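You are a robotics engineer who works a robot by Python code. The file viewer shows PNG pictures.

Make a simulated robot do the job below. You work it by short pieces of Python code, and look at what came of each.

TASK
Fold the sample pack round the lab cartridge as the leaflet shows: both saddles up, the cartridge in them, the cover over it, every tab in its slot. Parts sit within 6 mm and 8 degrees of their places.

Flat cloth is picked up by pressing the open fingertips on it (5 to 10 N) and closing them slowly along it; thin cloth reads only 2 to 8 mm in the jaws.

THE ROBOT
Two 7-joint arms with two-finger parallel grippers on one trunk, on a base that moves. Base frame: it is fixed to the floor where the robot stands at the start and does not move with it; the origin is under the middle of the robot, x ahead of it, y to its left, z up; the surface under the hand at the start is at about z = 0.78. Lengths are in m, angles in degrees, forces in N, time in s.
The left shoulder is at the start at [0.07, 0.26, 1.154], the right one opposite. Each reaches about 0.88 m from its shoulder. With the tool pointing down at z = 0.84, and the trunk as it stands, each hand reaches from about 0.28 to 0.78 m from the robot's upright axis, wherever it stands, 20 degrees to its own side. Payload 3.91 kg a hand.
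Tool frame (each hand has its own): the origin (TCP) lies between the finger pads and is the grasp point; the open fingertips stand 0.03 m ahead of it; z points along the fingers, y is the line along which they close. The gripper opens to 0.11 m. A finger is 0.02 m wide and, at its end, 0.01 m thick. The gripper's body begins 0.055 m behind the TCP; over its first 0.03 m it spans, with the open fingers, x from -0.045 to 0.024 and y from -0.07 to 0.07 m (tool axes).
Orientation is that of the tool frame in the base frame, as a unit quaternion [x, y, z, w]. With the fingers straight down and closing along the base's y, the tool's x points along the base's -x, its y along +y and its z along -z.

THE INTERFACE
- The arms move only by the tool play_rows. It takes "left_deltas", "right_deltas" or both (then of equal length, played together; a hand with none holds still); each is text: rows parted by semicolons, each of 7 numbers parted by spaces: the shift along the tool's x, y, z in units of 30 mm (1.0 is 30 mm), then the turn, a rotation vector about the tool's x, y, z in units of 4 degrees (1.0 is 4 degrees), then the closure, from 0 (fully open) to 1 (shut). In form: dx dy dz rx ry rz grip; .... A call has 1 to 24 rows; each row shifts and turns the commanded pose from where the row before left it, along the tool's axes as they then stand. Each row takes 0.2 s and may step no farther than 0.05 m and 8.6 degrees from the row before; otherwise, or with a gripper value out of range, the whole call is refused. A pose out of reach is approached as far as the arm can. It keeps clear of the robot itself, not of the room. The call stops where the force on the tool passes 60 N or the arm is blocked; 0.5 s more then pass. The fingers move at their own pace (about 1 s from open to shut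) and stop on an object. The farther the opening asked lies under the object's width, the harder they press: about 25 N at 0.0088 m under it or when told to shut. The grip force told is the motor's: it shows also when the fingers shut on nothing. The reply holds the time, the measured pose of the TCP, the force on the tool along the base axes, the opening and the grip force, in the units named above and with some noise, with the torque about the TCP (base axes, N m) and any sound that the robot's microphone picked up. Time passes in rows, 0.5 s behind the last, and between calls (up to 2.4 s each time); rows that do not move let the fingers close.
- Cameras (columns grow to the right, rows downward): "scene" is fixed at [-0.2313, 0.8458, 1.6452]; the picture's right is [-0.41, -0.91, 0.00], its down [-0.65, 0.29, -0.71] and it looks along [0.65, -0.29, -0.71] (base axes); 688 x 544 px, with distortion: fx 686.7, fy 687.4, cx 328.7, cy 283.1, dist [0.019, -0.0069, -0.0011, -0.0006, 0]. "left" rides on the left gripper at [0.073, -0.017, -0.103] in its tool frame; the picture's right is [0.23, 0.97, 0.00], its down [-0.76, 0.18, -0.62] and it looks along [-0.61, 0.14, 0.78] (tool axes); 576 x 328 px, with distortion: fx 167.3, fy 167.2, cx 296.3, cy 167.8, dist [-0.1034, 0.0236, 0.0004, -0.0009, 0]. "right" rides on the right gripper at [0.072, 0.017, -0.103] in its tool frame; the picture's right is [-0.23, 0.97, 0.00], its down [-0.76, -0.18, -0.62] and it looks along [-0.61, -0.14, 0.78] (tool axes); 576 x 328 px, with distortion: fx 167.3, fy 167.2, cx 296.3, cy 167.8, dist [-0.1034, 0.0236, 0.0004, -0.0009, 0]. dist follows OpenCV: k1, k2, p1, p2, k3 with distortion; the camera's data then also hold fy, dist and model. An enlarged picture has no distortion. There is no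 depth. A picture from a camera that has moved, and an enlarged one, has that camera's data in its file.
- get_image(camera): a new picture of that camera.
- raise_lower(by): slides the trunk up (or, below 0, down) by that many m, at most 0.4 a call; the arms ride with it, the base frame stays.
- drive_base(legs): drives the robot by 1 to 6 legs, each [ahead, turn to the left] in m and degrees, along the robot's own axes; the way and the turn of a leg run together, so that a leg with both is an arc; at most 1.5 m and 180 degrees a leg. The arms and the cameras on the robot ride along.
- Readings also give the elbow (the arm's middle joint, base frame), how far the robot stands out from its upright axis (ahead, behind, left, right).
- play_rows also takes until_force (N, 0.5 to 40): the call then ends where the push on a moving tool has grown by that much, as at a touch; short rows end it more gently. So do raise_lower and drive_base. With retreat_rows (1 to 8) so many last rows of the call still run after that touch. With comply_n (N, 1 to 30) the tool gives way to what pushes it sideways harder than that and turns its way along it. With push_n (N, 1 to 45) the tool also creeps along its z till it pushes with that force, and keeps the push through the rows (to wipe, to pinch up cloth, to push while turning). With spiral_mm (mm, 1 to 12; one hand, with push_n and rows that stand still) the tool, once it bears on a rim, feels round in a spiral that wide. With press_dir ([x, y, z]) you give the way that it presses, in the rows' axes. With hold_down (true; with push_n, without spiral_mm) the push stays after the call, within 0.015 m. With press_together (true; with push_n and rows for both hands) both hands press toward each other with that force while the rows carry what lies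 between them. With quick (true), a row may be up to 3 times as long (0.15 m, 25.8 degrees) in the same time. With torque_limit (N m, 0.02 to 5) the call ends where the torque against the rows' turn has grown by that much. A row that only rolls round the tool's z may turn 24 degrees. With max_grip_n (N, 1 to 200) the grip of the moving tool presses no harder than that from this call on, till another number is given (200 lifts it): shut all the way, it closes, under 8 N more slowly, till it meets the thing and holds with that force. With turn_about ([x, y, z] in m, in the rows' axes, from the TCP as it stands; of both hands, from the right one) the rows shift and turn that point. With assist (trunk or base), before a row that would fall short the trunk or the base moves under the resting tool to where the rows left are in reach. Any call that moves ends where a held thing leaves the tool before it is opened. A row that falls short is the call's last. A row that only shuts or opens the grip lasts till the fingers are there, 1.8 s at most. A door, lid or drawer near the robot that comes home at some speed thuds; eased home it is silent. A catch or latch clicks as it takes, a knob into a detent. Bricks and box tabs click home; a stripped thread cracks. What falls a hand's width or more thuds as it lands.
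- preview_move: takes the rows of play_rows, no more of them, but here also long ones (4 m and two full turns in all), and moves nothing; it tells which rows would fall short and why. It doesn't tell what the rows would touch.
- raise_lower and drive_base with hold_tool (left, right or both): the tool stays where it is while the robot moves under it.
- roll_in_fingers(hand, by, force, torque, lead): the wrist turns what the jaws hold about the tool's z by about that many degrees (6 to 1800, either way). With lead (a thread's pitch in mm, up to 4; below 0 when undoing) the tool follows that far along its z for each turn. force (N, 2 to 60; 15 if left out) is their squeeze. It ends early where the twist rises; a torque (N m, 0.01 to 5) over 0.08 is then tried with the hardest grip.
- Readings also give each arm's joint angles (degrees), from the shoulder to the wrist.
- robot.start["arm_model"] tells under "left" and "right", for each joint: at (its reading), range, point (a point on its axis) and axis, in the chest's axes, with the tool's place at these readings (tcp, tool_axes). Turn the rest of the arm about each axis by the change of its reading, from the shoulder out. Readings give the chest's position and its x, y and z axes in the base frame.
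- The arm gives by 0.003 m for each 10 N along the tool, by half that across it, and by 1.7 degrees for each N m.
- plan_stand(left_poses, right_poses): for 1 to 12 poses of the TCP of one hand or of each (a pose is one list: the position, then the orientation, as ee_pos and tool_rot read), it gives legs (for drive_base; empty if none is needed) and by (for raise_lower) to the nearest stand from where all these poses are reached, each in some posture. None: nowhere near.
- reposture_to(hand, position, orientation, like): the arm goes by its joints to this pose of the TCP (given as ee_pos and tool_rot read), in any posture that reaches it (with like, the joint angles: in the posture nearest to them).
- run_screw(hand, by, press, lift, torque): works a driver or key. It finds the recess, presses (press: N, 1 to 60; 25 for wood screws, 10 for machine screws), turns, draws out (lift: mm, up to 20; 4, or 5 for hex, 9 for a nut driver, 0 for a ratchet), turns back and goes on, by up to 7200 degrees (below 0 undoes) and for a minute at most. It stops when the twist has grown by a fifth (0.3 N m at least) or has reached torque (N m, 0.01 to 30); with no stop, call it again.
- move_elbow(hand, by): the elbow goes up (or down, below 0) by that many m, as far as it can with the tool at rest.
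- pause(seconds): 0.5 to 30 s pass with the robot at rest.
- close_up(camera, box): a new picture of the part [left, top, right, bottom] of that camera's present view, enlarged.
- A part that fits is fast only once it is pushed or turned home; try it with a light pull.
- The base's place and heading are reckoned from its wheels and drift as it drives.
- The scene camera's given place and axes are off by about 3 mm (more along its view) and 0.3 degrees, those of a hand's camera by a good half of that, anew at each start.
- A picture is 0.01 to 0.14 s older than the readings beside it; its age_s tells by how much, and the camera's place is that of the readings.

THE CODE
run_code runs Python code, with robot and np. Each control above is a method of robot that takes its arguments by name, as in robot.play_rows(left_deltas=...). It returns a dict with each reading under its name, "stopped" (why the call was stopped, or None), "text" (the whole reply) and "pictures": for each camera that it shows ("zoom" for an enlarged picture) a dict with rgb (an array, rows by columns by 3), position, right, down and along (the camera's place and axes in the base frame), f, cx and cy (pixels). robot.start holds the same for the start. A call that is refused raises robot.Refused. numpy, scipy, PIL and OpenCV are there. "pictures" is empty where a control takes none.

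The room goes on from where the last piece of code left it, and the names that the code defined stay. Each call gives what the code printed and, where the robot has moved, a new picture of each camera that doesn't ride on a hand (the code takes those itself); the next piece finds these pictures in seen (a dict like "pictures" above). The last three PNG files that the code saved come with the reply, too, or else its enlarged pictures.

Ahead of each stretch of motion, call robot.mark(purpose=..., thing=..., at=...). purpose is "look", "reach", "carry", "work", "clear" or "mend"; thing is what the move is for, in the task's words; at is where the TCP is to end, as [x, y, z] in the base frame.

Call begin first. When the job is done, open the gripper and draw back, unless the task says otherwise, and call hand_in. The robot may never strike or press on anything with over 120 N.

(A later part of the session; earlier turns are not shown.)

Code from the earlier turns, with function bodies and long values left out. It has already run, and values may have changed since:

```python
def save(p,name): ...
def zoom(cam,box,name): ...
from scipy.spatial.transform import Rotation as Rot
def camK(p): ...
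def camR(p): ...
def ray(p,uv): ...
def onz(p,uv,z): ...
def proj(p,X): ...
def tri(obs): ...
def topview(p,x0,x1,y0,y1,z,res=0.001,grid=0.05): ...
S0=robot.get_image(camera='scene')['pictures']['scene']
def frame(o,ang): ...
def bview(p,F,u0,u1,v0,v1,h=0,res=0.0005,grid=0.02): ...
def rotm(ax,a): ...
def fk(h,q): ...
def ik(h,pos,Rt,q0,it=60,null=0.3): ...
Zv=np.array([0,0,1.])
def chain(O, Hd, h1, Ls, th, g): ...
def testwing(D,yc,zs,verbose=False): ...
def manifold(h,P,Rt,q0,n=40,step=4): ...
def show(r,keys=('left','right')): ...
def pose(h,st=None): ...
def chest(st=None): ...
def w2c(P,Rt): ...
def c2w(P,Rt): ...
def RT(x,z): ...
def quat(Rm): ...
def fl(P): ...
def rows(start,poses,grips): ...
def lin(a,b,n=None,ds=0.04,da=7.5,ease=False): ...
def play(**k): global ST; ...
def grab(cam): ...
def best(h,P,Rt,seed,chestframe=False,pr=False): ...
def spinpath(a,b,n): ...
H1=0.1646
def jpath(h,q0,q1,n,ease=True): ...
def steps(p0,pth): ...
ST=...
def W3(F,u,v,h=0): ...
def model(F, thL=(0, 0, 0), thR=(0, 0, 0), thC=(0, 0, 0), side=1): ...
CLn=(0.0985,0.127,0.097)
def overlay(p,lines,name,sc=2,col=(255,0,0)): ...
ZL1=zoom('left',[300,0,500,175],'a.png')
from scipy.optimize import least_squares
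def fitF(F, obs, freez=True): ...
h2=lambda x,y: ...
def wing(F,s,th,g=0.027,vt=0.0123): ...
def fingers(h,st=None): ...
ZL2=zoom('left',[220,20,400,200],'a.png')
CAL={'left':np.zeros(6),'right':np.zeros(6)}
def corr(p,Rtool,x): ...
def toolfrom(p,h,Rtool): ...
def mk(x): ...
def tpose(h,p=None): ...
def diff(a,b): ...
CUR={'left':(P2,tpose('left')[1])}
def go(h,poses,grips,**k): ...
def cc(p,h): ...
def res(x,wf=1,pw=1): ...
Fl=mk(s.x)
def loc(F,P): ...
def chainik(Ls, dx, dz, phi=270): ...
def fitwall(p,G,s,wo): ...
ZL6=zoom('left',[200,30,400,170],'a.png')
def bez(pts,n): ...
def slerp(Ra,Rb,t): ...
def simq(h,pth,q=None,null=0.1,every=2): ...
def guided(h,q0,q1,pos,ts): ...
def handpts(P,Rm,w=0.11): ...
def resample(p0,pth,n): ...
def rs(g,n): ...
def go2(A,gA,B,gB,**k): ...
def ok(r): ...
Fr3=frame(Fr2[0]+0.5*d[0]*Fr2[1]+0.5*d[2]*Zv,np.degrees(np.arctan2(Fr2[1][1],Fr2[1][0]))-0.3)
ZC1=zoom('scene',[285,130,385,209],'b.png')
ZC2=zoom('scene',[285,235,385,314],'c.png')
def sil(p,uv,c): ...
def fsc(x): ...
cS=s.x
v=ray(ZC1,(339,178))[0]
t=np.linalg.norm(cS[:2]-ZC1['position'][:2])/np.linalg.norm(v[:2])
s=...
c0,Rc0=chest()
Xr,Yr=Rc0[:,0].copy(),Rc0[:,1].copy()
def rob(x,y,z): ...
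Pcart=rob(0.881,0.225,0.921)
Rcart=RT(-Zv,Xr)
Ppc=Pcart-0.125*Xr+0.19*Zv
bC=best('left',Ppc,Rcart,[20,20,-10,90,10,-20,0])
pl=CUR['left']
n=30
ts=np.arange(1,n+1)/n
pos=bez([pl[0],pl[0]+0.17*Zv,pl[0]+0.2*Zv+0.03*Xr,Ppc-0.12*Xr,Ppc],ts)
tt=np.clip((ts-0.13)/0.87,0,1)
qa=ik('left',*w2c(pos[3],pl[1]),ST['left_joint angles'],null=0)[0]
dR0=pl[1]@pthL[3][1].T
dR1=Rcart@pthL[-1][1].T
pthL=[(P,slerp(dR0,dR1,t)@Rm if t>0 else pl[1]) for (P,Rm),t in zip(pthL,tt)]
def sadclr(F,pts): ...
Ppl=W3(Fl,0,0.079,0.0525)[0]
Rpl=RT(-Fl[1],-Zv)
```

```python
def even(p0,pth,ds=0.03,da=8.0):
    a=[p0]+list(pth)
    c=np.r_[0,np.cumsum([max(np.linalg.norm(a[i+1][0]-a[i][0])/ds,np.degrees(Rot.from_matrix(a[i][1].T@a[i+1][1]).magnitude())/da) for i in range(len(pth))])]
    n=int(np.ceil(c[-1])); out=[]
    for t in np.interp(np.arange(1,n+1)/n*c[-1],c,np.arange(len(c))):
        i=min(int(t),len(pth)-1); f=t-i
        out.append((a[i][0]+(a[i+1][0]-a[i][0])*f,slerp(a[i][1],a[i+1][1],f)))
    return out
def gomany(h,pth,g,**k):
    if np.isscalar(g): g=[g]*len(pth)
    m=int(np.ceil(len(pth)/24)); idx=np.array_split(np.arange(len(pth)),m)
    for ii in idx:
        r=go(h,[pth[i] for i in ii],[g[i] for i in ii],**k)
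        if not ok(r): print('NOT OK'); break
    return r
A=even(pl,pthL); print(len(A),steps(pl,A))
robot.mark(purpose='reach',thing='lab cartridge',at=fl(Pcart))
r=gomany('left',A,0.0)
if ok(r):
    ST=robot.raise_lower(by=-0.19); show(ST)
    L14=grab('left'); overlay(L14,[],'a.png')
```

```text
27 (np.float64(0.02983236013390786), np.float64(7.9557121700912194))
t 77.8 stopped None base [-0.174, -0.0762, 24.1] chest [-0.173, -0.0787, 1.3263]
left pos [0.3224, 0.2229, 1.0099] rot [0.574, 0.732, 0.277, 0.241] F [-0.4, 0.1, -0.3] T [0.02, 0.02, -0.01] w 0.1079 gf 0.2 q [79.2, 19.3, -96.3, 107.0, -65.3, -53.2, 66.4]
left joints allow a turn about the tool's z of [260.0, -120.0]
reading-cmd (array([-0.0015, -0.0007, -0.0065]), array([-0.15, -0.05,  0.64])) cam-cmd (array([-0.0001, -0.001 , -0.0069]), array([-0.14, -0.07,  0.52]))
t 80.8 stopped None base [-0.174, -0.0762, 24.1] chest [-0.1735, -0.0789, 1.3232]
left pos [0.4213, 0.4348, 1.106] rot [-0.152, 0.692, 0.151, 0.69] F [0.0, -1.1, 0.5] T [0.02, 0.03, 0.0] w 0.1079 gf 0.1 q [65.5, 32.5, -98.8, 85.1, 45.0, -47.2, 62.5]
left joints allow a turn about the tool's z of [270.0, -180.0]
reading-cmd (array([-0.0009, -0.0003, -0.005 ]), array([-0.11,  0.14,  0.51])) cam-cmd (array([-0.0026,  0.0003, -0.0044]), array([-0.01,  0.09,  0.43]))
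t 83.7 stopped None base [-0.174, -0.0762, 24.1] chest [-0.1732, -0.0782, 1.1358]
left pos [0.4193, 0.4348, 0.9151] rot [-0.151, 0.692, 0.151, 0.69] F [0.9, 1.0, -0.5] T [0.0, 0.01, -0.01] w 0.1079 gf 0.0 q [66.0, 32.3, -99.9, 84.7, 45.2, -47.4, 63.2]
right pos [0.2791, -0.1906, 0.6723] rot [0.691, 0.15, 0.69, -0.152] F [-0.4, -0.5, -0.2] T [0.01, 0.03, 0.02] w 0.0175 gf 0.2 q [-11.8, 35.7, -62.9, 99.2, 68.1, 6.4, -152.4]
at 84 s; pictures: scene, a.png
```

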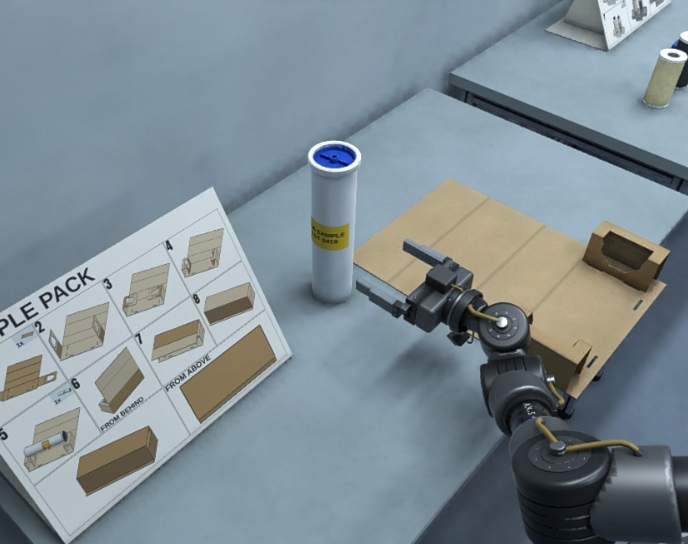

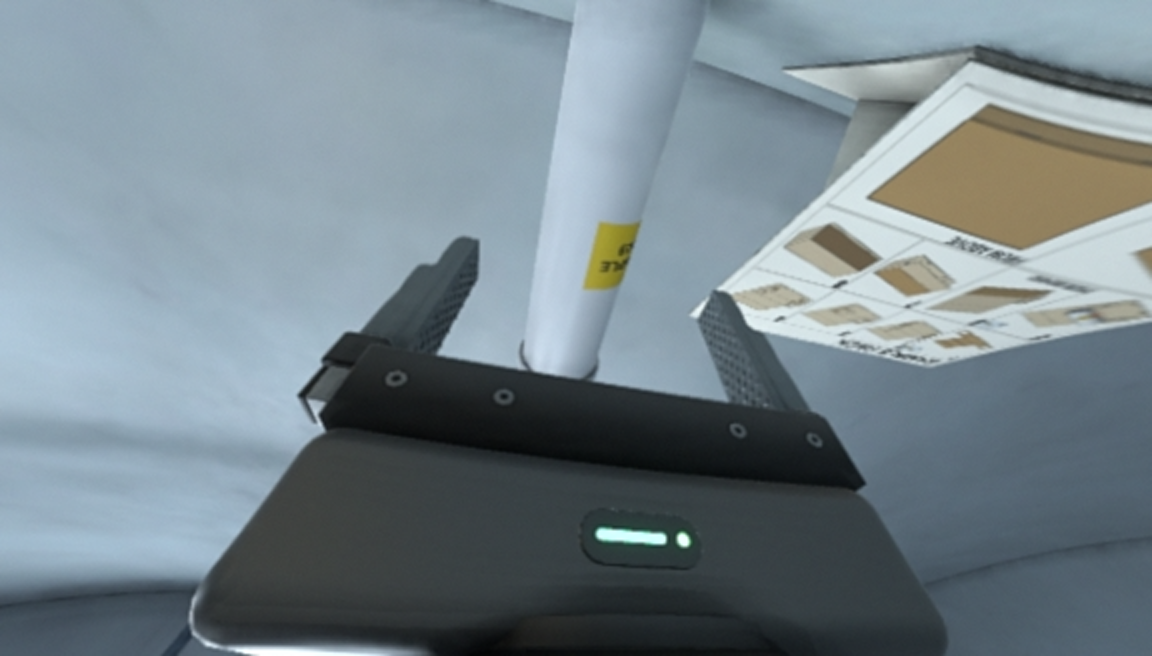

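```python
ZL15=zoom('left',[230,0,400,200],'a.png'); overlay(ZL15,[],'a.png')
ZL16=zoom('left',[245,150,325,200],'b.png'); overlay(ZL16,[],'b.png')
```

```text
at 84 s; pictures: a.png, b.png
```

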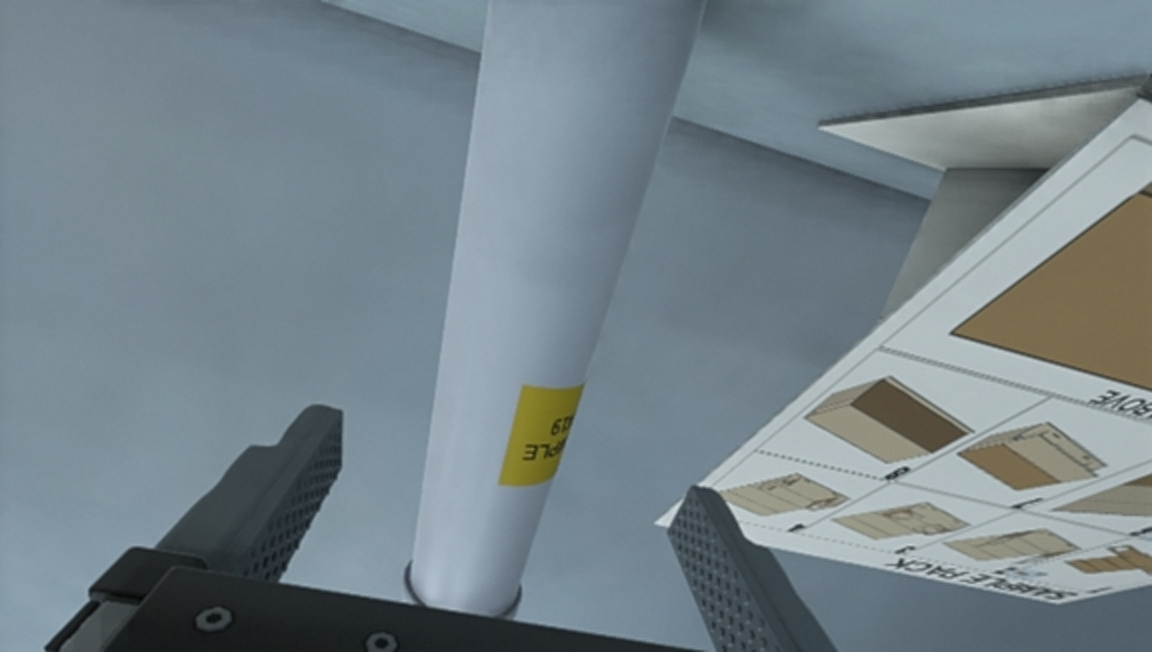

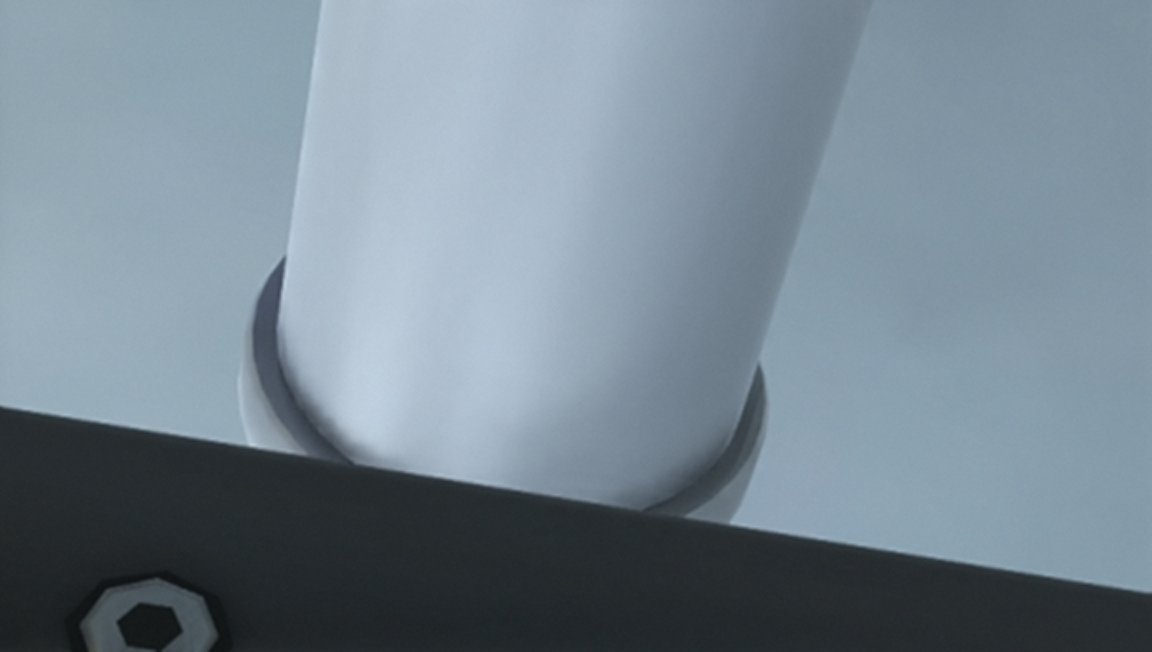

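```python
CAL['left']=np.array([0.0025,-0.0035,-0.0005,-0.002,-0.001,-0.001])
T=tpose('left',ZL15)
for m,uv in [((0.0089,-0.054,0.03),(342,410)),((0.0089,0.054,0.03),(693,486)),((-0.0089,0.054,0.03),(667,530))]:
    print(proj(cc(ZL15,'left'),T[0]+T[1]@np.array(m))[0]*2+0.5,proj(ZL15,T[0]+T[1]@np.array(m))[0]*2+0.5,uv)
pts=[(ZL15,(487,10),-1),(ZL15,(452,280),-1),(ZL15,(414,550),-1),(ZL15,(705,10),1),(ZL15,(634,215),1),(ZL15,(523,570),1),(ZL16,(320,10),-1),(ZL16,(287,250),-1),(ZL16,(870,10),1),(ZL16,(760,360),1)]
for rr in (0.034,0.0345,0.035):
    s=least_squares(lambda c:[abs(sil(cc(p,'left'),h2(*uv),c))-rr for p,uv,_ in pts],Pcart[:2]); print(rr,s.x,(s.fun*1000).round(1),w2c(np.r_[s.x,0.92],np.eye(3))[0], loc((T[0],Xr,Yr),np.r_[s.x,0.921]))
print(abs(sil(cc(ZL16,'left'),h2(238,385),s.x)),abs(sil(cc(ZL16,'left'),h2(768,420),s.x)))
Zs=zoom('scene',[300,200,460,326],'a.png'); overlay(Zs,fingers('left'),'a.png')
```

```text
[343.9486 419.5781] [332.0976 410.1386] (342, 410)
[692.4079 493.4613] [687.2317 486.1294] (693, 486)
[668.7334 537.3926] [663.6013 531.2525] (667, 530)
0.034 [0.5408 0.4873] [ 0.5 -0.3 -0.1  0.1 -1.6 -0.1 -0.1 -0.1  0.5  1. ] [ 0.8831  0.2228 -0.216 ] [ 0.1329 -0.0016  0.0052]
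0.0345 [0.5439 0.489 ] [ 0.5 -0.3 -0.1  0.1 -1.6 -0.1 -0.1 -0.1  0.5  1. ] [ 0.8866  0.2231 -0.216 ] [ 0.1363 -0.0013  0.0052]
0.035 [0.5469 0.4907] [ 0.5 -0.3 -0.1  0.1 -1.6 -0.1 -0.1 -0.1  0.5  1. ] [ 0.8901  0.2234 -0.216 ] [ 0.1398 -0.001   0.0052]
0.039372153345101454 0.039957656292530286
at 84 s; pictures: a.png
```

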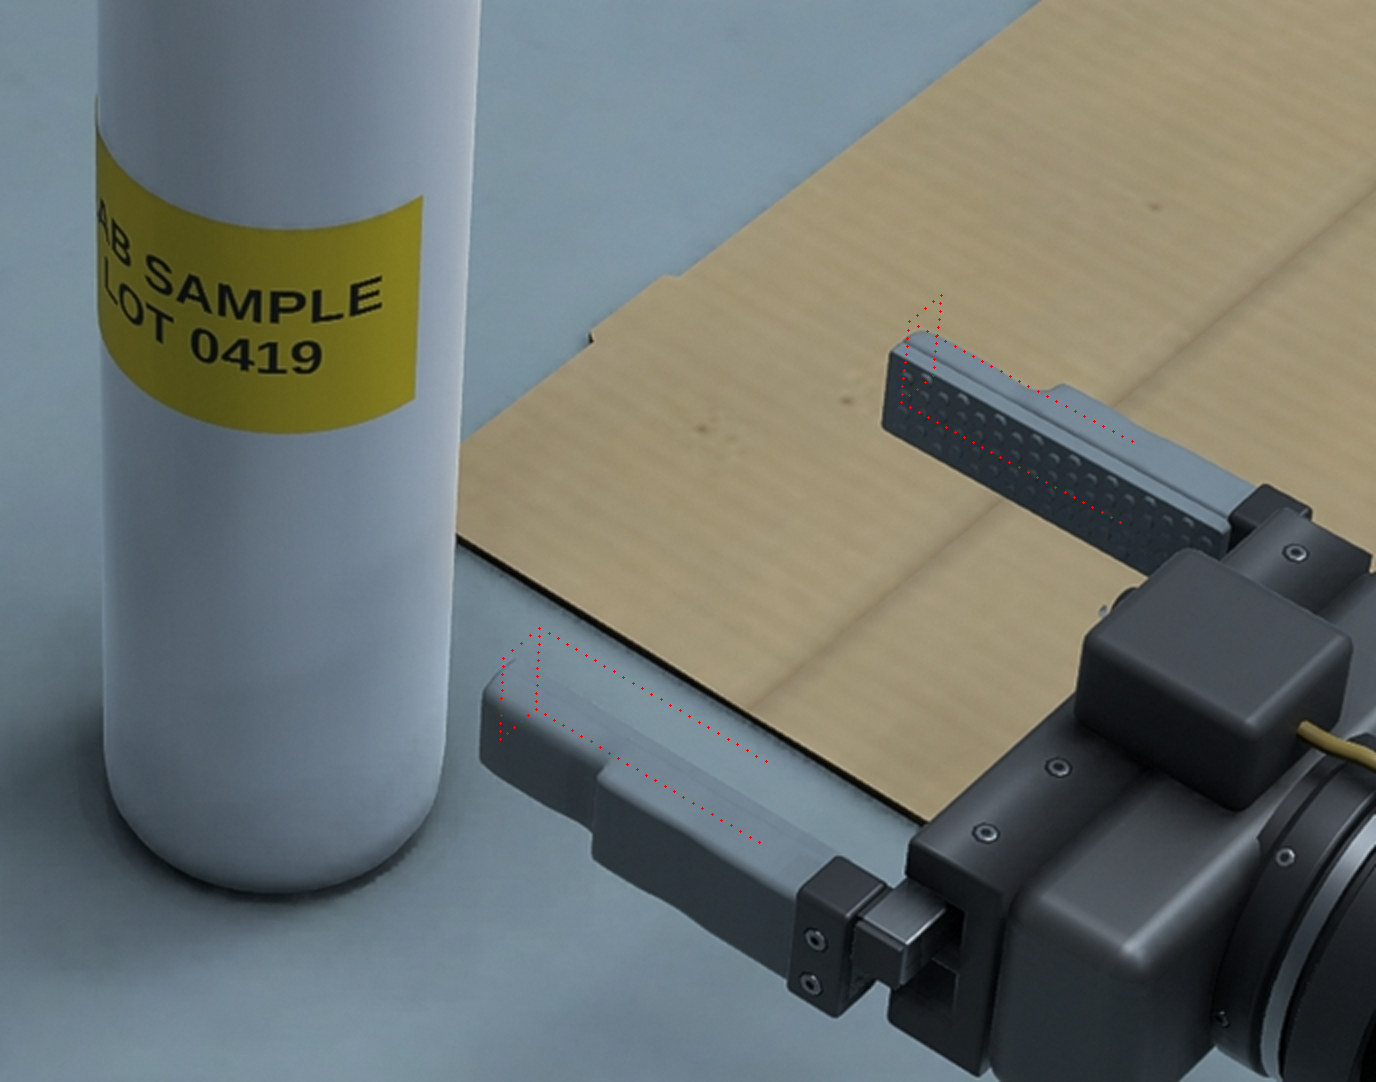

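```python
CAL['left']=np.array([0.002,-0.0032,-0.002,-0.002,-0.001,-0.001])
CUR['left']=tpose('left')
Pcart=np.array([0.5406,0.4877,0.9215])
robot.mark(purpose='reach',thing='lab cartridge',at=fl(Pcart))
pth=lin(CUR['left'],(Pcart,Rcart),n=7,ease=True)
pv=robot.preview_move(left_deltas=rows(CUR['left'],pth,0))['text']; print(pv)
r=go('left',pth+[pth[-1]]*3,[0.05,0.1,0.15,0.2,0.2,0.2,0.2,1,1,1])
Tgrip=tpose('left'); print(Tgrip[0])
Zs=zoom('scene',[260,130,480,330],'a.png')
```

```text
every row is in reach
t 86.5 stopped None base [-0.174, -0.0762, 24.1] chest [-0.1734, -0.0791, 1.135]
left pos [0.5401, 0.4882, 0.9213] rot [-0.15, 0.691, 0.147, 0.691] F [-0.7, 1.1, 0.2] T [-0.01, 0.03, -0.01] w 0.069 gf 25.4 q [68.6, 15.5, -90.4, 42.1, 23.7, -24.8, 80.3]
left_mean force [-0.67, 0.22, 0.58]
right_mean force [0.11, -0.04, -0.14]
left joints allow a turn about the tool's z of [310.0, -300.0]
reading-cmd (array([-0.0005,  0.0005, -0.0002]), array([-0.24, -0.05,  0.03])) cam-cmd (array([0.0004, 0.0016, 0.001 ]), array([-0.28, -0.09,  0.23]))
[0.541  0.4893 0.9225]
at 87 s; pictures: scene, a.png
```

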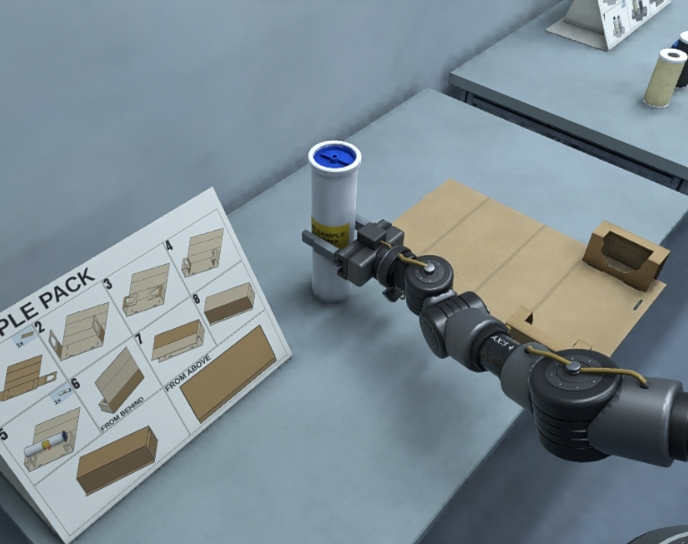

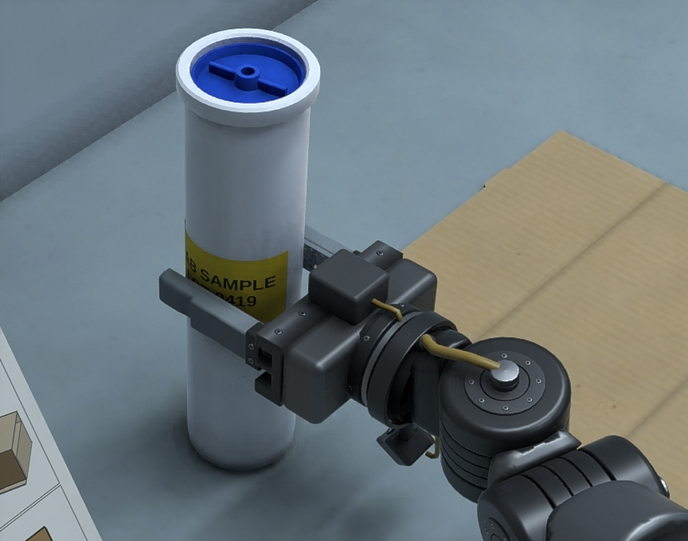

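```python
X_,Y_=np.array([1.,0,0]),np.array([0,1.,0])
def bestc(h,P,Rt,seeds):
    out=[]
    for sd in seeds:
        q,ep,er,mg,_=ik(h,P,Rt,sd,it=60)
        if ep>0.002 or er>1: continue
        m=manifold(h,P,Rt,q,n=30,step=6); b=max(m,key=lambda r:r[1]); out.append((round(b[1]),b[2].round(0).tolist()))
    return out
def coverc(y0,zs,th,g=0.014):
    return chain(Y_,X_,np.array([0.473-0.004,y0+0.1425,0.7815-zs]),CLn,th,g)
for zs in (1.324,1.37):
    print('zs',zs)
    for lean in (0,15):
        zt_=-Zv*np.cos(np.radians(lean))+X_*np.sin(np.radians(lean))
        for dz in (0,0.075):
            print(' place',lean,dz,bestc('left',np.array([0.53,-0.017,0.836+dz-zs]),RT(Y_,zt_),[[30,-17,-25,77,0,-111,-58],[68,-10,-101,47,-70,-10,57]]))
    print(' turn45',bestc('left',np.array([0.58,0.0,0.836-zs]),RT([-1,1,0],-Zv),[[30,-17,-25,77,0,-111,-10],[68,-10,-101,47,-70,-10,100]]))
    print(' turn90',bestc('left',np.array([0.585,0.02,0.836-zs]),RT(-X_,-Zv),[[30,-17,-25,77,0,-111,30],[68,-10,-101,47,-70,-10,140]]))
    print(' end',bestc('left',np.array([0.638,0.165,0.836-zs]),RT(-X_,-Zv),[[30,-17,-25,77,0,-111,30],[68,-10,-101,47,-70,-10,140]]))
    q=[-10,30,-30,60,30,20,120]
    for t in (0,20,40,60,75,90):
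        q,ep,er,mg,_=ik('left',*coverc(0.085,zs,(t,t,t)),q,it=60); print('  cover',t,q.round(0),round(ep,4),round(er,1),round(mg),coverc(0.085,zs,(t,t,t))[0].round(3))
```

```text
zs 1.324
 place 0 0 [(9, [43.0, -14.0, -25.0, 44.0, -75.0, -82.0, 12.0]), (13, [68.0, -10.0, -101.0, 47.0, -71.0, -11.0, 57.0])]
 place 0 0.075 [(5, [30.0, -17.0, -26.0, 76.0, -1.0, -110.0, -58.0]), (15, [83.0, -8.0, -113.0, 65.0, -67.0, 3.0, 75.0])]
 place 15 0 [(17, [36.0, -6.0, -40.0, 66.0, -65.0, -80.0, 14.0]), (18, [67.0, -4.0, -101.0, 65.0, -66.0, -31.0, 66.0])]
 place 15 0.075 [(14, [27.0, -9.0, -39.0, 86.0, 2.0, -101.0, -52.0]), (17, [82.0, -5.0, -111.0, 78.0, -67.0, -19.0, 84.0])]
 turn45 [(11, [54.0, -12.0, -35.0, 27.0, -64.0, -66.0, 48.0]), (6, [74.0, -17.0, -127.0, 34.0, -58.0, 17.0, 105.0])]
 turn90 [(13, [55.0, -10.0, -37.0, 28.0, -67.0, -63.0, 95.0]), (13, [54.0, -10.0, -35.0, 29.0, -66.0, -65.0, 94.0])]
 end [(24, [53.0, 1.0, -19.0, 29.0, -59.0, -72.0, 69.0]), (22, [74.0, -1.0, -122.0, 30.0, -59.0, 18.0, 130.0])]
  cover 0 [ -9.  18.  10.  64.  -9.  35. 105.] 0.0 0.0 41 [ 0.469  0.467 -0.543]
  cover 20 [-20.  27.  -2. 100.  11.   8.  57.] 0.0 0.0 44 [ 0.469  0.424 -0.415]
  cover 40 [-16.  31. -24. 119.  32. -11. -14.] 0.0 0.0 25 [ 0.469  0.318 -0.342]
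  cover 60 [ -9.  19. -41. 117.  45. -11. -90.] 0.0 0.0 27 [ 0.469  0.199 -0.347]
  cover 75 [  -3.   13.  -54.  104.   55.   -5. -133.] 0.0 0.0 29 [ 0.469  0.133 -0.394]
  cover 90 [   5.   11.  -70.   84.   69.   -3. -163.] 0.0 0.0 9 [ 0.469  0.1   -0.458]
zs 1.37
 place 0 0 [(12, [48.0, -11.0, -46.0, 34.0, -65.0, -61.0, 13.0]), (12, [48.0, -11.0, -48.0, 34.0, -66.0, -59.0, 14.0])]
 place 0 0.075 [(7, [30.0, -16.0, -34.0, 69.0, 22.0, -102.0, -75.0]), (14, [75.0, -9.0, -109.0, 56.0, -68.0, -3.0, 67.0])]
 place 15 0 [(20, [47.0, -3.0, -69.0, 56.0, -60.0, -57.0, 31.0]), (20, [47.0, -3.0, -68.0, 56.0, -60.0, -57.0, 30.0])]
 place 15 0.075 [(14, [25.0, -9.0, -41.0, 80.0, 5.0, -94.0, -54.0]), (18, [74.0, -5.0, -109.0, 71.0, -65.0, -24.0, 76.0])]
 turn45 [(9, [47.0, -14.0, -29.0, 28.0, -39.0, -71.0, 22.0])]
 turn90 [(12, [48.0, -11.0, -30.0, 27.0, -45.0, -68.0, 71.0]), (3, [68.0, -20.0, -144.0, 23.0, -48.0, 29.0, 154.0])]
 end [(22, [50.0, -1.0, -18.0, 24.0, -39.0, -69.0, 49.0]), (0, [68.0, -8.0, -147.0, 18.0, -43.0, 37.0, 144.0])]
  cover 0 [ -2.  18.   9.  45. -12.  46.  99.] 0.0 0.0 41 [ 0.469  0.467 -0.589]
  cover 20 [-18.  24.  -4.  90.  11.  16.  56.] 0.0 0.0 47 [ 0.469  0.424 -0.461]
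  cover 40 [-16.  29. -27. 110.  33.  -3. -11.] 0.0 0.0 34 [ 0.469  0.318 -0.388]
  cover 60 [ -9.  19. -42. 108.  45.  -4. -84.] 0.0 0.0 36 [ 0.469  0.199 -0.393]
  cover 75 [  -3.   12.  -55.   94.   55.    1. -126.] 0.0 0.0 29 [ 0.469  0.133 -0.44 ]
  cover 90 [   6.    7.  -70.   70.   69.    2. -154.] 0.0 0.0 15 [ 0.469  0.1   -0.504]
at 87 s; pictures: none, as the robot has not moved
```

```python
Ppl=W3(Fl,0,0.079,0.053)[0]
robot.mark(purpose='carry',thing='lab cartridge',at=fl(Ppl))
ST=robot.raise_lower(by=0.215); show(ST)
CUR['left']=(tpose('left')[0],Rcart); pl=CUR['left']
lean=np.radians(14); zl=-Zv*np.cos(lean)+Fl[2]*np.sin(lean); Rpl=RT(-Fl[1],zl)
dzc=0.005 # the axis lies this far ahead of the TCP
Pab=Ppl-dzc*zl+0.075*Zv
q1=ik('left',*w2c(Pab,Rpl),[74,-5,-109,71,-65,-24,76],null=0)[0]; print(q1.round(0))
n=24; ts=np.arange(1,n+1)/n; te=0.5*ts+0.5*(3*ts**2-2*ts**3)
pos=bez([pl[0],pl[0]-0.16*Xr,Pab+0.12*Zv+0.03*Xr+0.03*Yr,Pab],te)
pthL,qs=guided('left',ST['left_joint angles'],q1,pos,np.clip(te*1.12,0,1))
dR0=pl[1]@c2w(*fk('left',ST['left_joint angles'])[:2])[1].T; dR1=Rpl@pthL[-1][1].T
pthL=[(P,slerp(dR0,dR1,t)@Rm) for (P,Rm),t in zip(pthL,np.clip(te*1.12,0,1))]
pthL=[(P,Rm if t*1.12<1 else Rpl) for (P,Rm),t in zip(pthL,te)]
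print(steps(pl,pthL))
print([round(P[2]-abs(Rm[2,0])*0.143-0.04,3) for P,Rm in pthL])
simq('left',pthL,every=3)
print(robot.preview_move(left_deltas=rows(pl,pthL,1))['text'])
```

```text
t 89.7 stopped None base [-0.174, -0.0762, 24.1] chest [-0.1723, -0.078, 1.3485]
left pos [0.5405, 0.4873, 1.1356] rot [-0.151, 0.692, 0.146, 0.69] F [0.0, 0.6, -3.7] T [-0.02, 0.0, 0.03] w 0.069 gf 24.8 q [69.3, 15.7, -92.5, 42.4, 23.7, -25.6, 82.0]
right pos [0.2798, -0.1891, 0.8867] rot [0.692, 0.151, 0.689, -0.153] F [0.0, -0.7, -0.2] T [0.0, 0.0, 0.01] w 0.0175 gf 0.1 q [-11.8, 35.8, -62.9, 99.8, 68.2, 6.2, -152.7]
[  77.   -4. -107.   75.  -69.  -23.   79.]
(np.float64(0.0297682851519237), np.float64(7.481966903040948))
[np.float64(0.952), np.float64(0.952), np.float64(0.951), np.float64(0.95), np.float64(0.949), np.float64(0.947), np.float64(0.945), np.float64(0.943), np.float64(0.941), np.float64(0.939), np.float64(0.937), np.float64(0.935), np.float64(0.934), np.float64(0.932), np.float64(0.93), np.float64(0.928), np.float64(0.926), np.float64(0.923), np.float64(0.919), np.float64(0.916), np.float64(0.906), np.float64(0.894), np.float64(0.884), np.float64(0.876)]
2 [ 69.  27. -89.  63.  16. -25.  78.] 0.0 50 [ 0.4   0.4  -0.12] [ 0.843  0.218 -0.214]
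5 [ 71.  35. -87.  79.   0. -26.  76.] 0.0 58 [ 0.38  0.45 -0.11] [ 0.786  0.2   -0.224]
8 [ 74.  38. -87.  91. -18. -26.  75.] 0.0 53 [ 0.38  0.47 -0.09] [ 0.721  0.163 -0.245]
11 [ 77.  34. -89.  96. -38. -26.  75.] 0.0 46 [ 0.39  0.44 -0.07] [ 0.656  0.114 -0.277]
14 [ 80.  23. -93.  96. -55. -26.  75.] 0.0 29 [ 0.42  0.38 -0.06] [ 0.6    0.062 -0.318]
17 [ 81.   9. -99.  89. -66. -25.  76.] 0.0 18 [ 0.44  0.29 -0.06] [ 0.56   0.02  -0.362]
20 [  80.   -2. -105.   78.  -71.  -21.   80.] 0.0 13 [ 0.44  0.21 -0.07] [ 0.536 -0.006 -0.402]
23 [  77.   -4. -107.   75.  -69.  -22.   79.] 0.0 15 [ 0.43  0.2  -0.09] [ 0.526 -0.018 -0.432]
every row is in reach
at 90 s; pictures: scene
```

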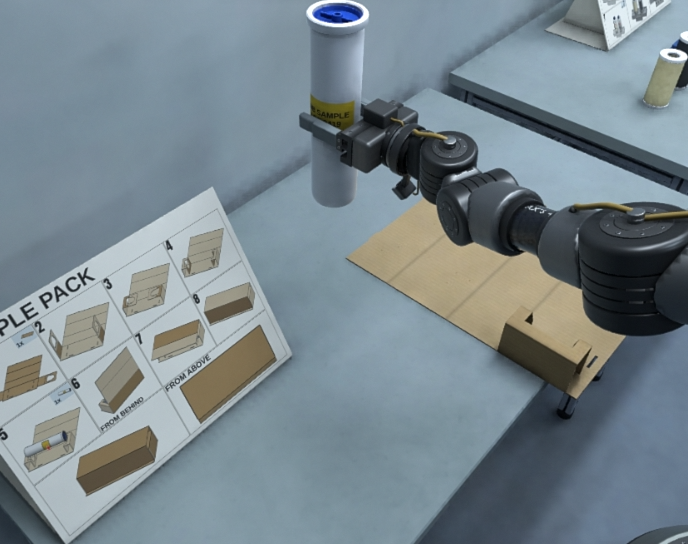

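```python
robot.mark(purpose='carry',thing='lab cartridge',at=fl(Ppl))
r=go('left',pthL,1.0)
R17=grab('right'); overlay(R17,[],'a.png')
Zs=zoom('scene',[470,150,688,410],'b.png')
L17=grab('left'); overlay(cc(L17,'left'),model(Fl,thL=(90,90,90),thR=(90,90,90)),'c.png')
```

```text
t 94.9 stopped None base [-0.174, -0.0762, 24.1] chest [-0.1725, -0.0786, 1.3475]
left pos [0.3127, 0.1193, 0.9166] rot [0.541, 0.832, 0.1, 0.068] F [0.4, -0.2, -2.9] T [0.0, -0.01, -0.02] w 0.0695 gf 24.5 q [82.3, -6.6, -116.3, 77.6, -62.2, -16.0, 85.0]
left joints allow a turn about the tool's z of [270.0, -100.0]
reading-cmd (array([-0.0016, -0.0022,  0.0007]), array([-0.3 , -0.02, -0.06])) cam-cmd (array([-0.0003, -0.0023,  0.001 ]), array([-0.25,  0.05,  0.06]))
at 95 s; pictures: scene, a.png, b.png, c.png
```

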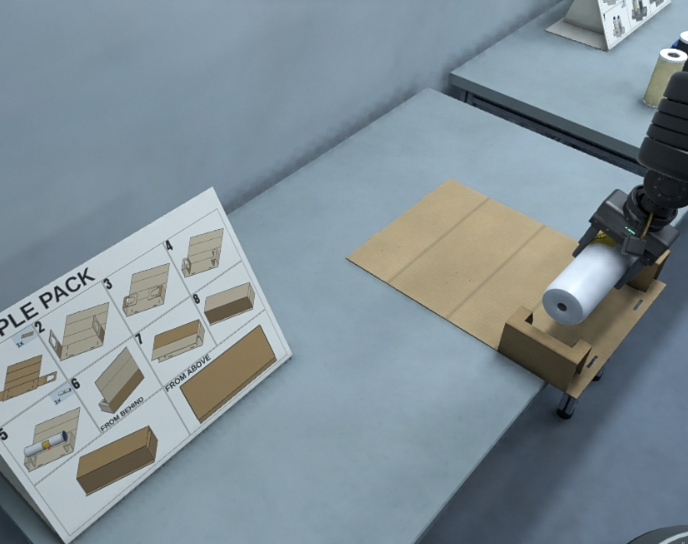

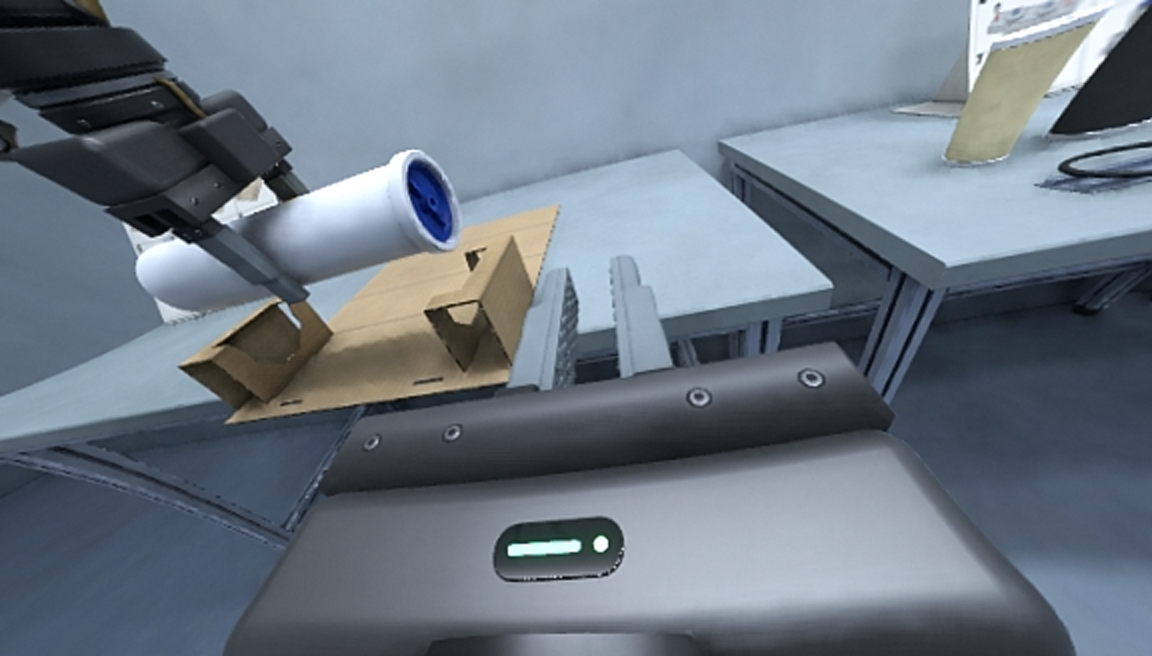

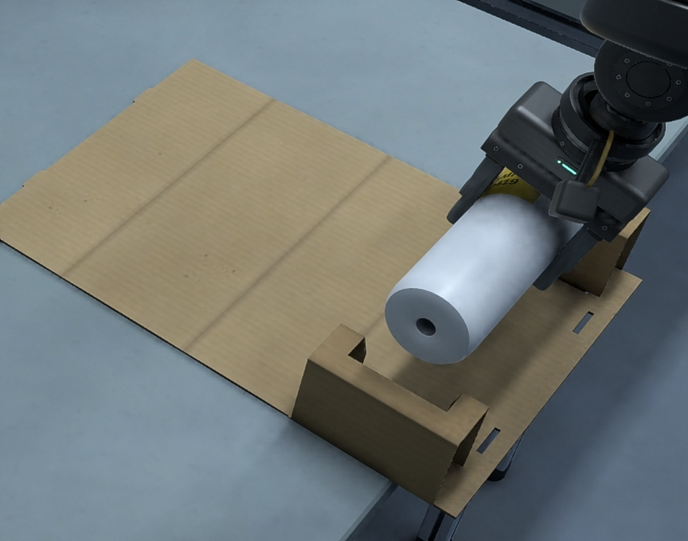

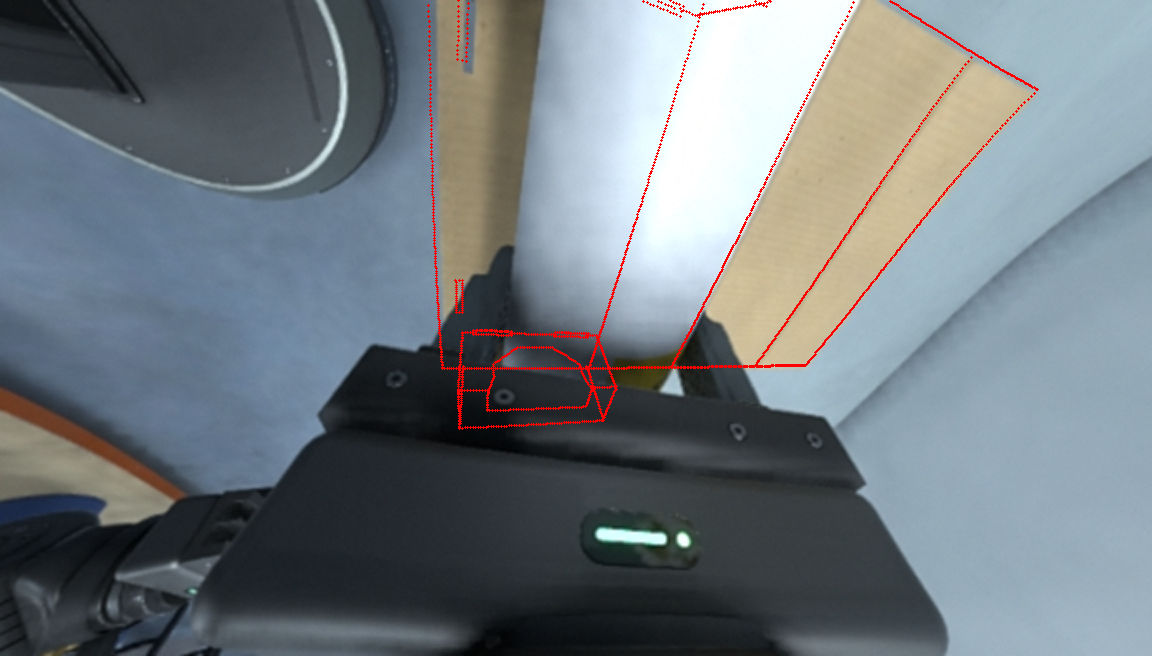

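```python
Zs1=zoom('scene',[495,280,615,405],'a.png'); overlay(Zs1,[],'a.png')
ZRa=zoom('right',[180,65,290,195],'b.png'); overlay(ZRa,[],'b.png')
ZRb=zoom('right',[55,105,205,220],'c.png'); overlay(ZRb,[],'c.png')
```

```text
at 95 s; pictures: a.png, b.png, c.png
```

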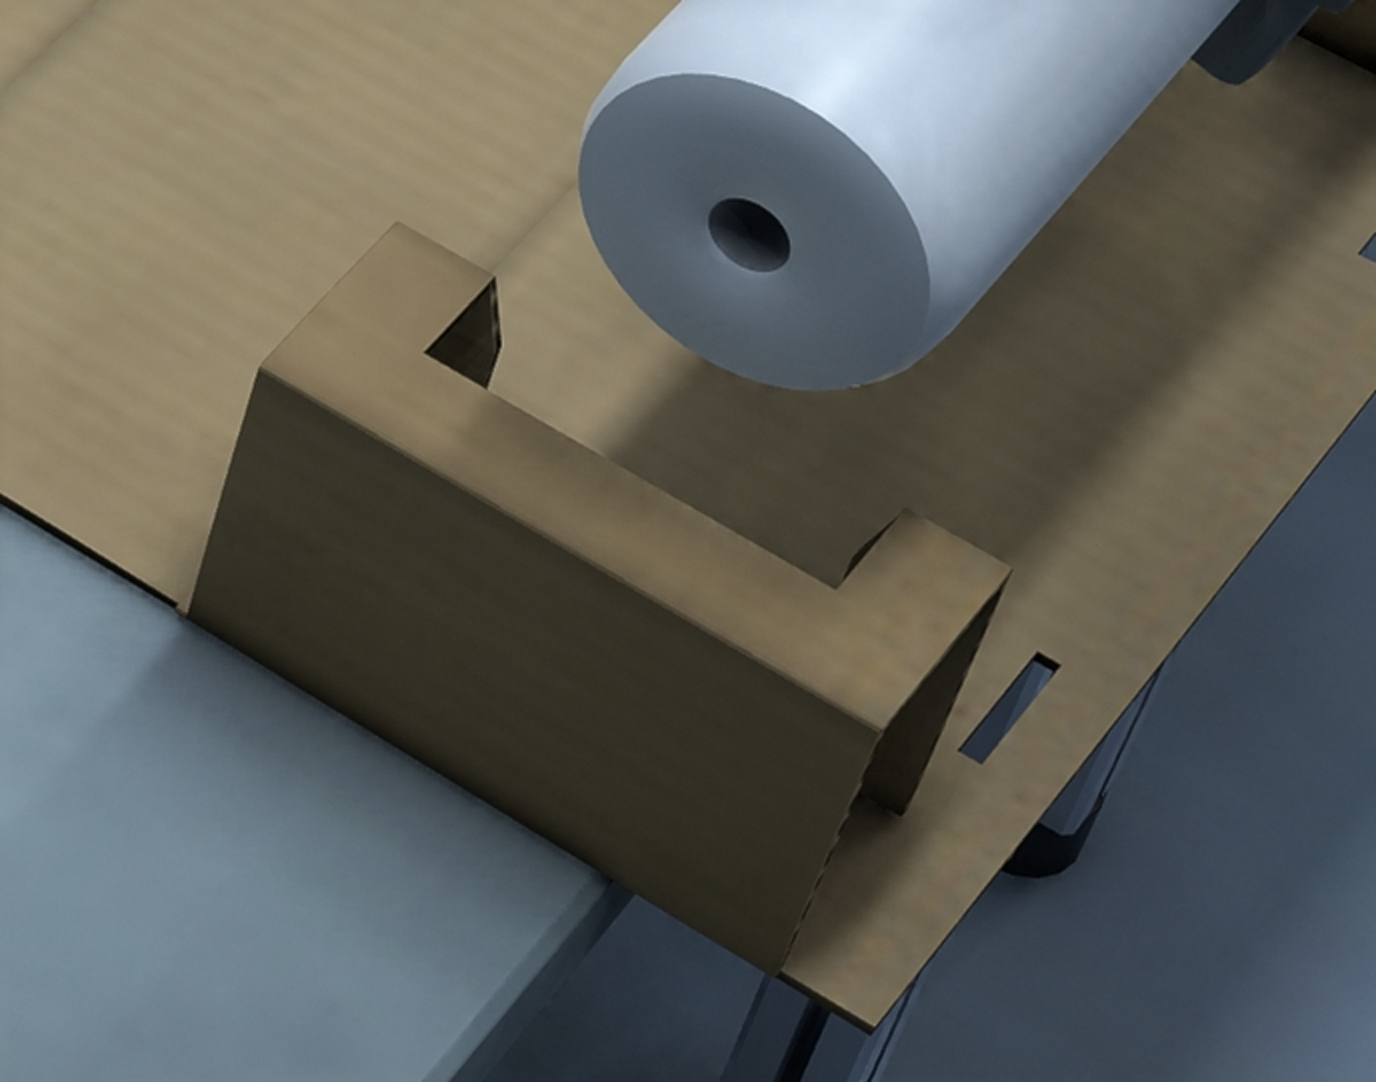

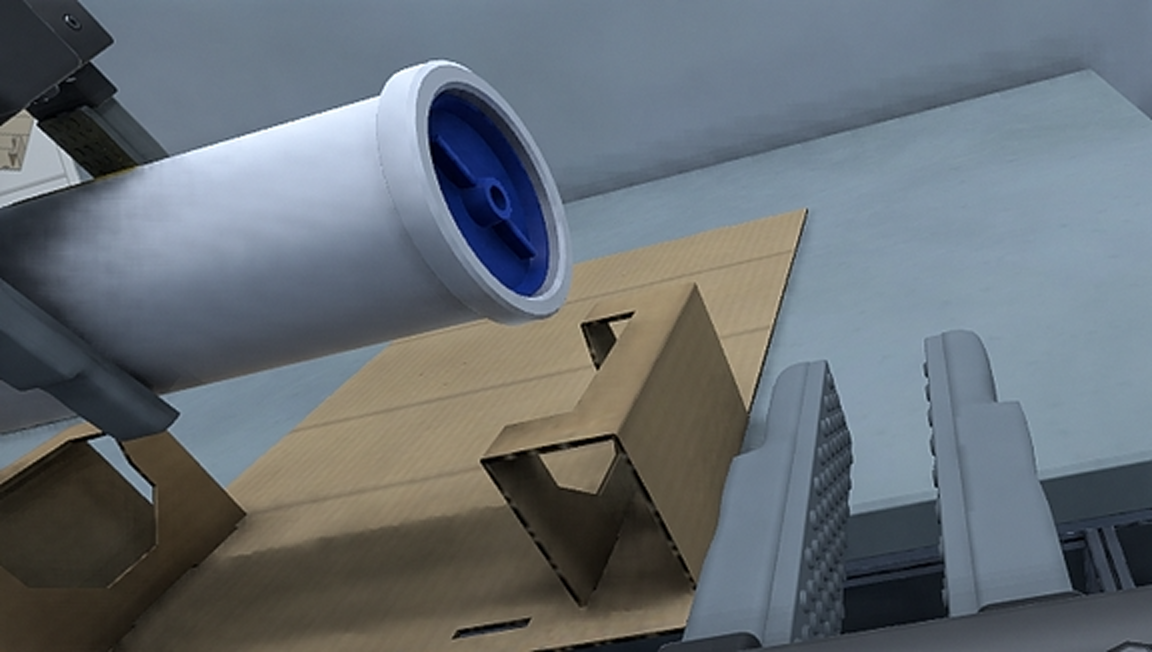

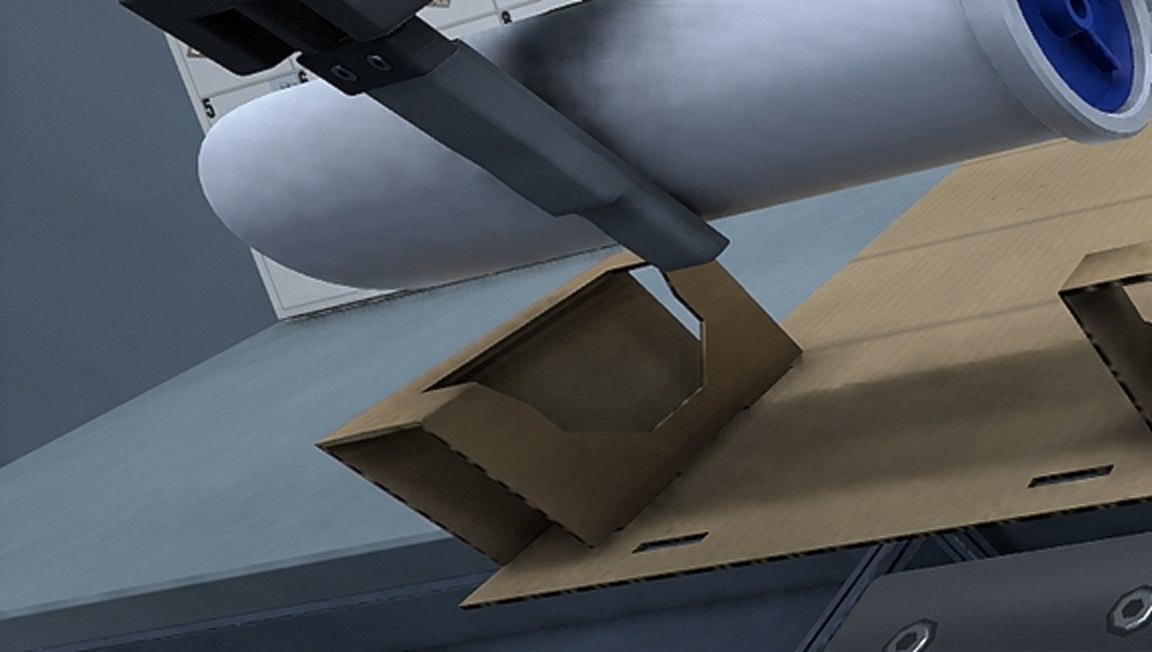

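```python
def mm(*a): return tuple(x/1000 for x in a)
oS=[(mm(-165.6,139.7,67.7),(262,366)),(mm(-165.6,18.3,67.7),(881,730)),(mm(-143.8,119,68.2),(425,352)),(mm(-143.8,39,68.2),(837,589)),(mm(-118.8,139.7,67.7),(398,222)),(mm(-118.8,18.3,67.7),(1011,571)),(mm(-164.6,0,0),(874,1026)),(mm(-99.5,18.3,0),(958,750)),(mm(-99.5,13.8,0),(980,764)),(mm(-69.2,18.3,0),(1038,652)),(mm(-69.2,13.8,0),(1061,665))]
GS=fitF(Fl,[(Zs1,m,h2(*uv)) for m,uv in oS])
oRa=[(mm(165.6,18.3,67.7),(616,434)),(mm(165.6,139.7,67.7),(695,283)),(mm(118.8,18.3,67.7),(481,460)),(mm(143.8,119,68.2),(634,312)),(mm(143.8,39,68.2),(573,411)),(mm(69.2,13.8,0),(453,638)),(mm(99.5,18.3,0),(531,618)),(mm(164.6,465,0),(807,209))]
oRb=[(mm(-164.6,0,0),(459,605)),(mm(-165.6,18.3,67.7),(316,444)),(mm(-99.5,13.8,0),(632,552)),(mm(-69.2,18.3,0),(708,533)),(mm(-118.4,139.7,0),(803,352)),(mm(69.2,13.8,0),(1028,487)),(mm(99.5,18.3,0),(1114,465))]
GR=fitF(Fr3,[(ZRa,m,h2(*uv)) for m,uv in oRa]+[(ZRb,m,h2(*uv)) for m,uv in oRb])
def lray(p,G,uv):
    v=ray(p,h2(*uv))[0]; return loc(G,np.array(p['position'])),np.array([v@G[1],v@G[2],v[2]])
def cfit(sils,circs,x0,fix={}):
    # x: u0,v0,h0,u1,v1,h1,r,r_foot,r_rim,t_rim,r_lip
    def res(x):
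        A,B=x[:3],x[3:6]; ax=(B-A)/np.linalg.norm(B-A); r=[]
        for p,G,uv,ri in sils:
            o,v=lray(p,G,uv); n_=np.cross(v,ax); r.append(abs((o-A)@n_)/np.linalg.norm(n_)-x[ri])
        for p,G,uv,end,ri in circs:
            o,v=lray(p,G,uv); C={0:A,1:B,2:B-ax*x[9]}[end]; X=o+v*((C-o)@ax)/(v@ax); r.append((np.linalg.norm(X-C)-x[ri])*abs(v@ax)**0.5)
        return np.r_[r,[(x[k]-w)*2 for k,w in fix.items()],(x-x0)*1e-3]
    s=least_squares(res,x0,x_scale=1e-3); print((s.x*1000).round(1),'\n',(s.fun[:-len(x0)]*1000).round(1)); return s.x
sils=[(Zs1,GS,uv,6) for uv in [(680,0),(630,55),(1235,0),(1100,165),(980,300)]]+[(ZRa,GR,uv,6) for uv in [(375,97),(170,157),(10,205),(470,321),(300,360),(170,391)]]+[(ZRb,GR,uv,6) for uv in [(1050,137),(720,216),(560,254),(430,285),(300,84),(570,5)]]+[(ZRa,GR,uv,8) for uv in [(410,65),(520,325)]]
circs=[(Zs1,GS,uv,0,7) for uv in [(579,185),(690,73),(780,95),(870,165),(930,285),(905,360),(820,391),(700,358),(615,275),(600,112)]]
circs+=[(ZRa,GR,uv,2,8) for uv in [(378,120),(390,190),(420,255),(480,315)]]+[(ZRa,GR,uv,1,10) for uv in [(429,120),(452,86),(445,195),(480,262),(530,297),(556,260),(540,180),(500,113)]]
x0=np.array([-0.142,0.079,0.128,0.142,0.079,0.128,0.035,0.032,0.039,0.012,0.031])
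xc=cfit(sils,circs,x0)
def cart(G,x):
    A,B=x[:3],x[3:6]; ax=(B-A)/np.linalg.norm(B-A); e1=np.cross(ax,Zv);e1/=np.linalg.norm(e1);e2=np.cross(ax,e1); a=np.linspace(0,2*np.pi,40)
    out=[]
    for C,r in ((A,x[7]),(B,x[10]),(B,x[8]-0.0015),(B-ax*x[9],x[8])):
        l=C+r*(np.outer(np.cos(a),e1)+np.outer(np.sin(a),e2)); out.append(W3(G,l[:,0],l[:,1],l[:,2]))
    return out
overlay(ZRa,cart(GR,xc),'a.png'); overlay(ZRb,cart(GR,xc),'b.png')
print(loc(Fl,tpose('left')[0]))
```

```text
du,dv,dang,dz [-0.0103  0.0019 -0.5828  0.0007] res [-1.6 -0.4 -1.2 -0.4  0.2  1.3 -2.7  0.1 -0.   0.9 -0.1  0.   1.8 -1.7  1.3 -0.4  1.6 -0.7  0.6  0.7  0.4  0.7]
du,dv,dang,dz [-0.0001 -0.0011 -0.5366  0.0033] res [-1.2 -0.1 -0.4 -1.  -1.4  0.9  0.1 -0.6 -1.2  0.1  0.8 -0.1  0.4 -0.6  0.1 -2.2  0.5  0.9  0.2  1.3 -0.3  0.7 -0.4 -0.2  2.   0.4  1.3 -0.2  0.5
 -0.7]
[-140.5   72.9  130.4  138.4   74.8  129.4   34.2   31.4   39.3    9.6   31.3] 
 [ 0.6  0.3 -0.1  0.8  0.4  0.1  0.  -0.4  0.2 -0.2 -0.1 -0.4 -0.2 -0.2 -0.1 -0.4 -0.3  0.   0.1 -0.   0.4  0.1 -0.7  0.1  0.3 -0.   0.2 -0.5  0.1
 -0.6 -0.2  0.6 -0.1 -0.1  0.3 -0.8  0.5  0.4 -0.8 -0.3  0.7]
[0.0019 0.0766 0.1339]
at 95 s; pictures: a.png, b.png
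```

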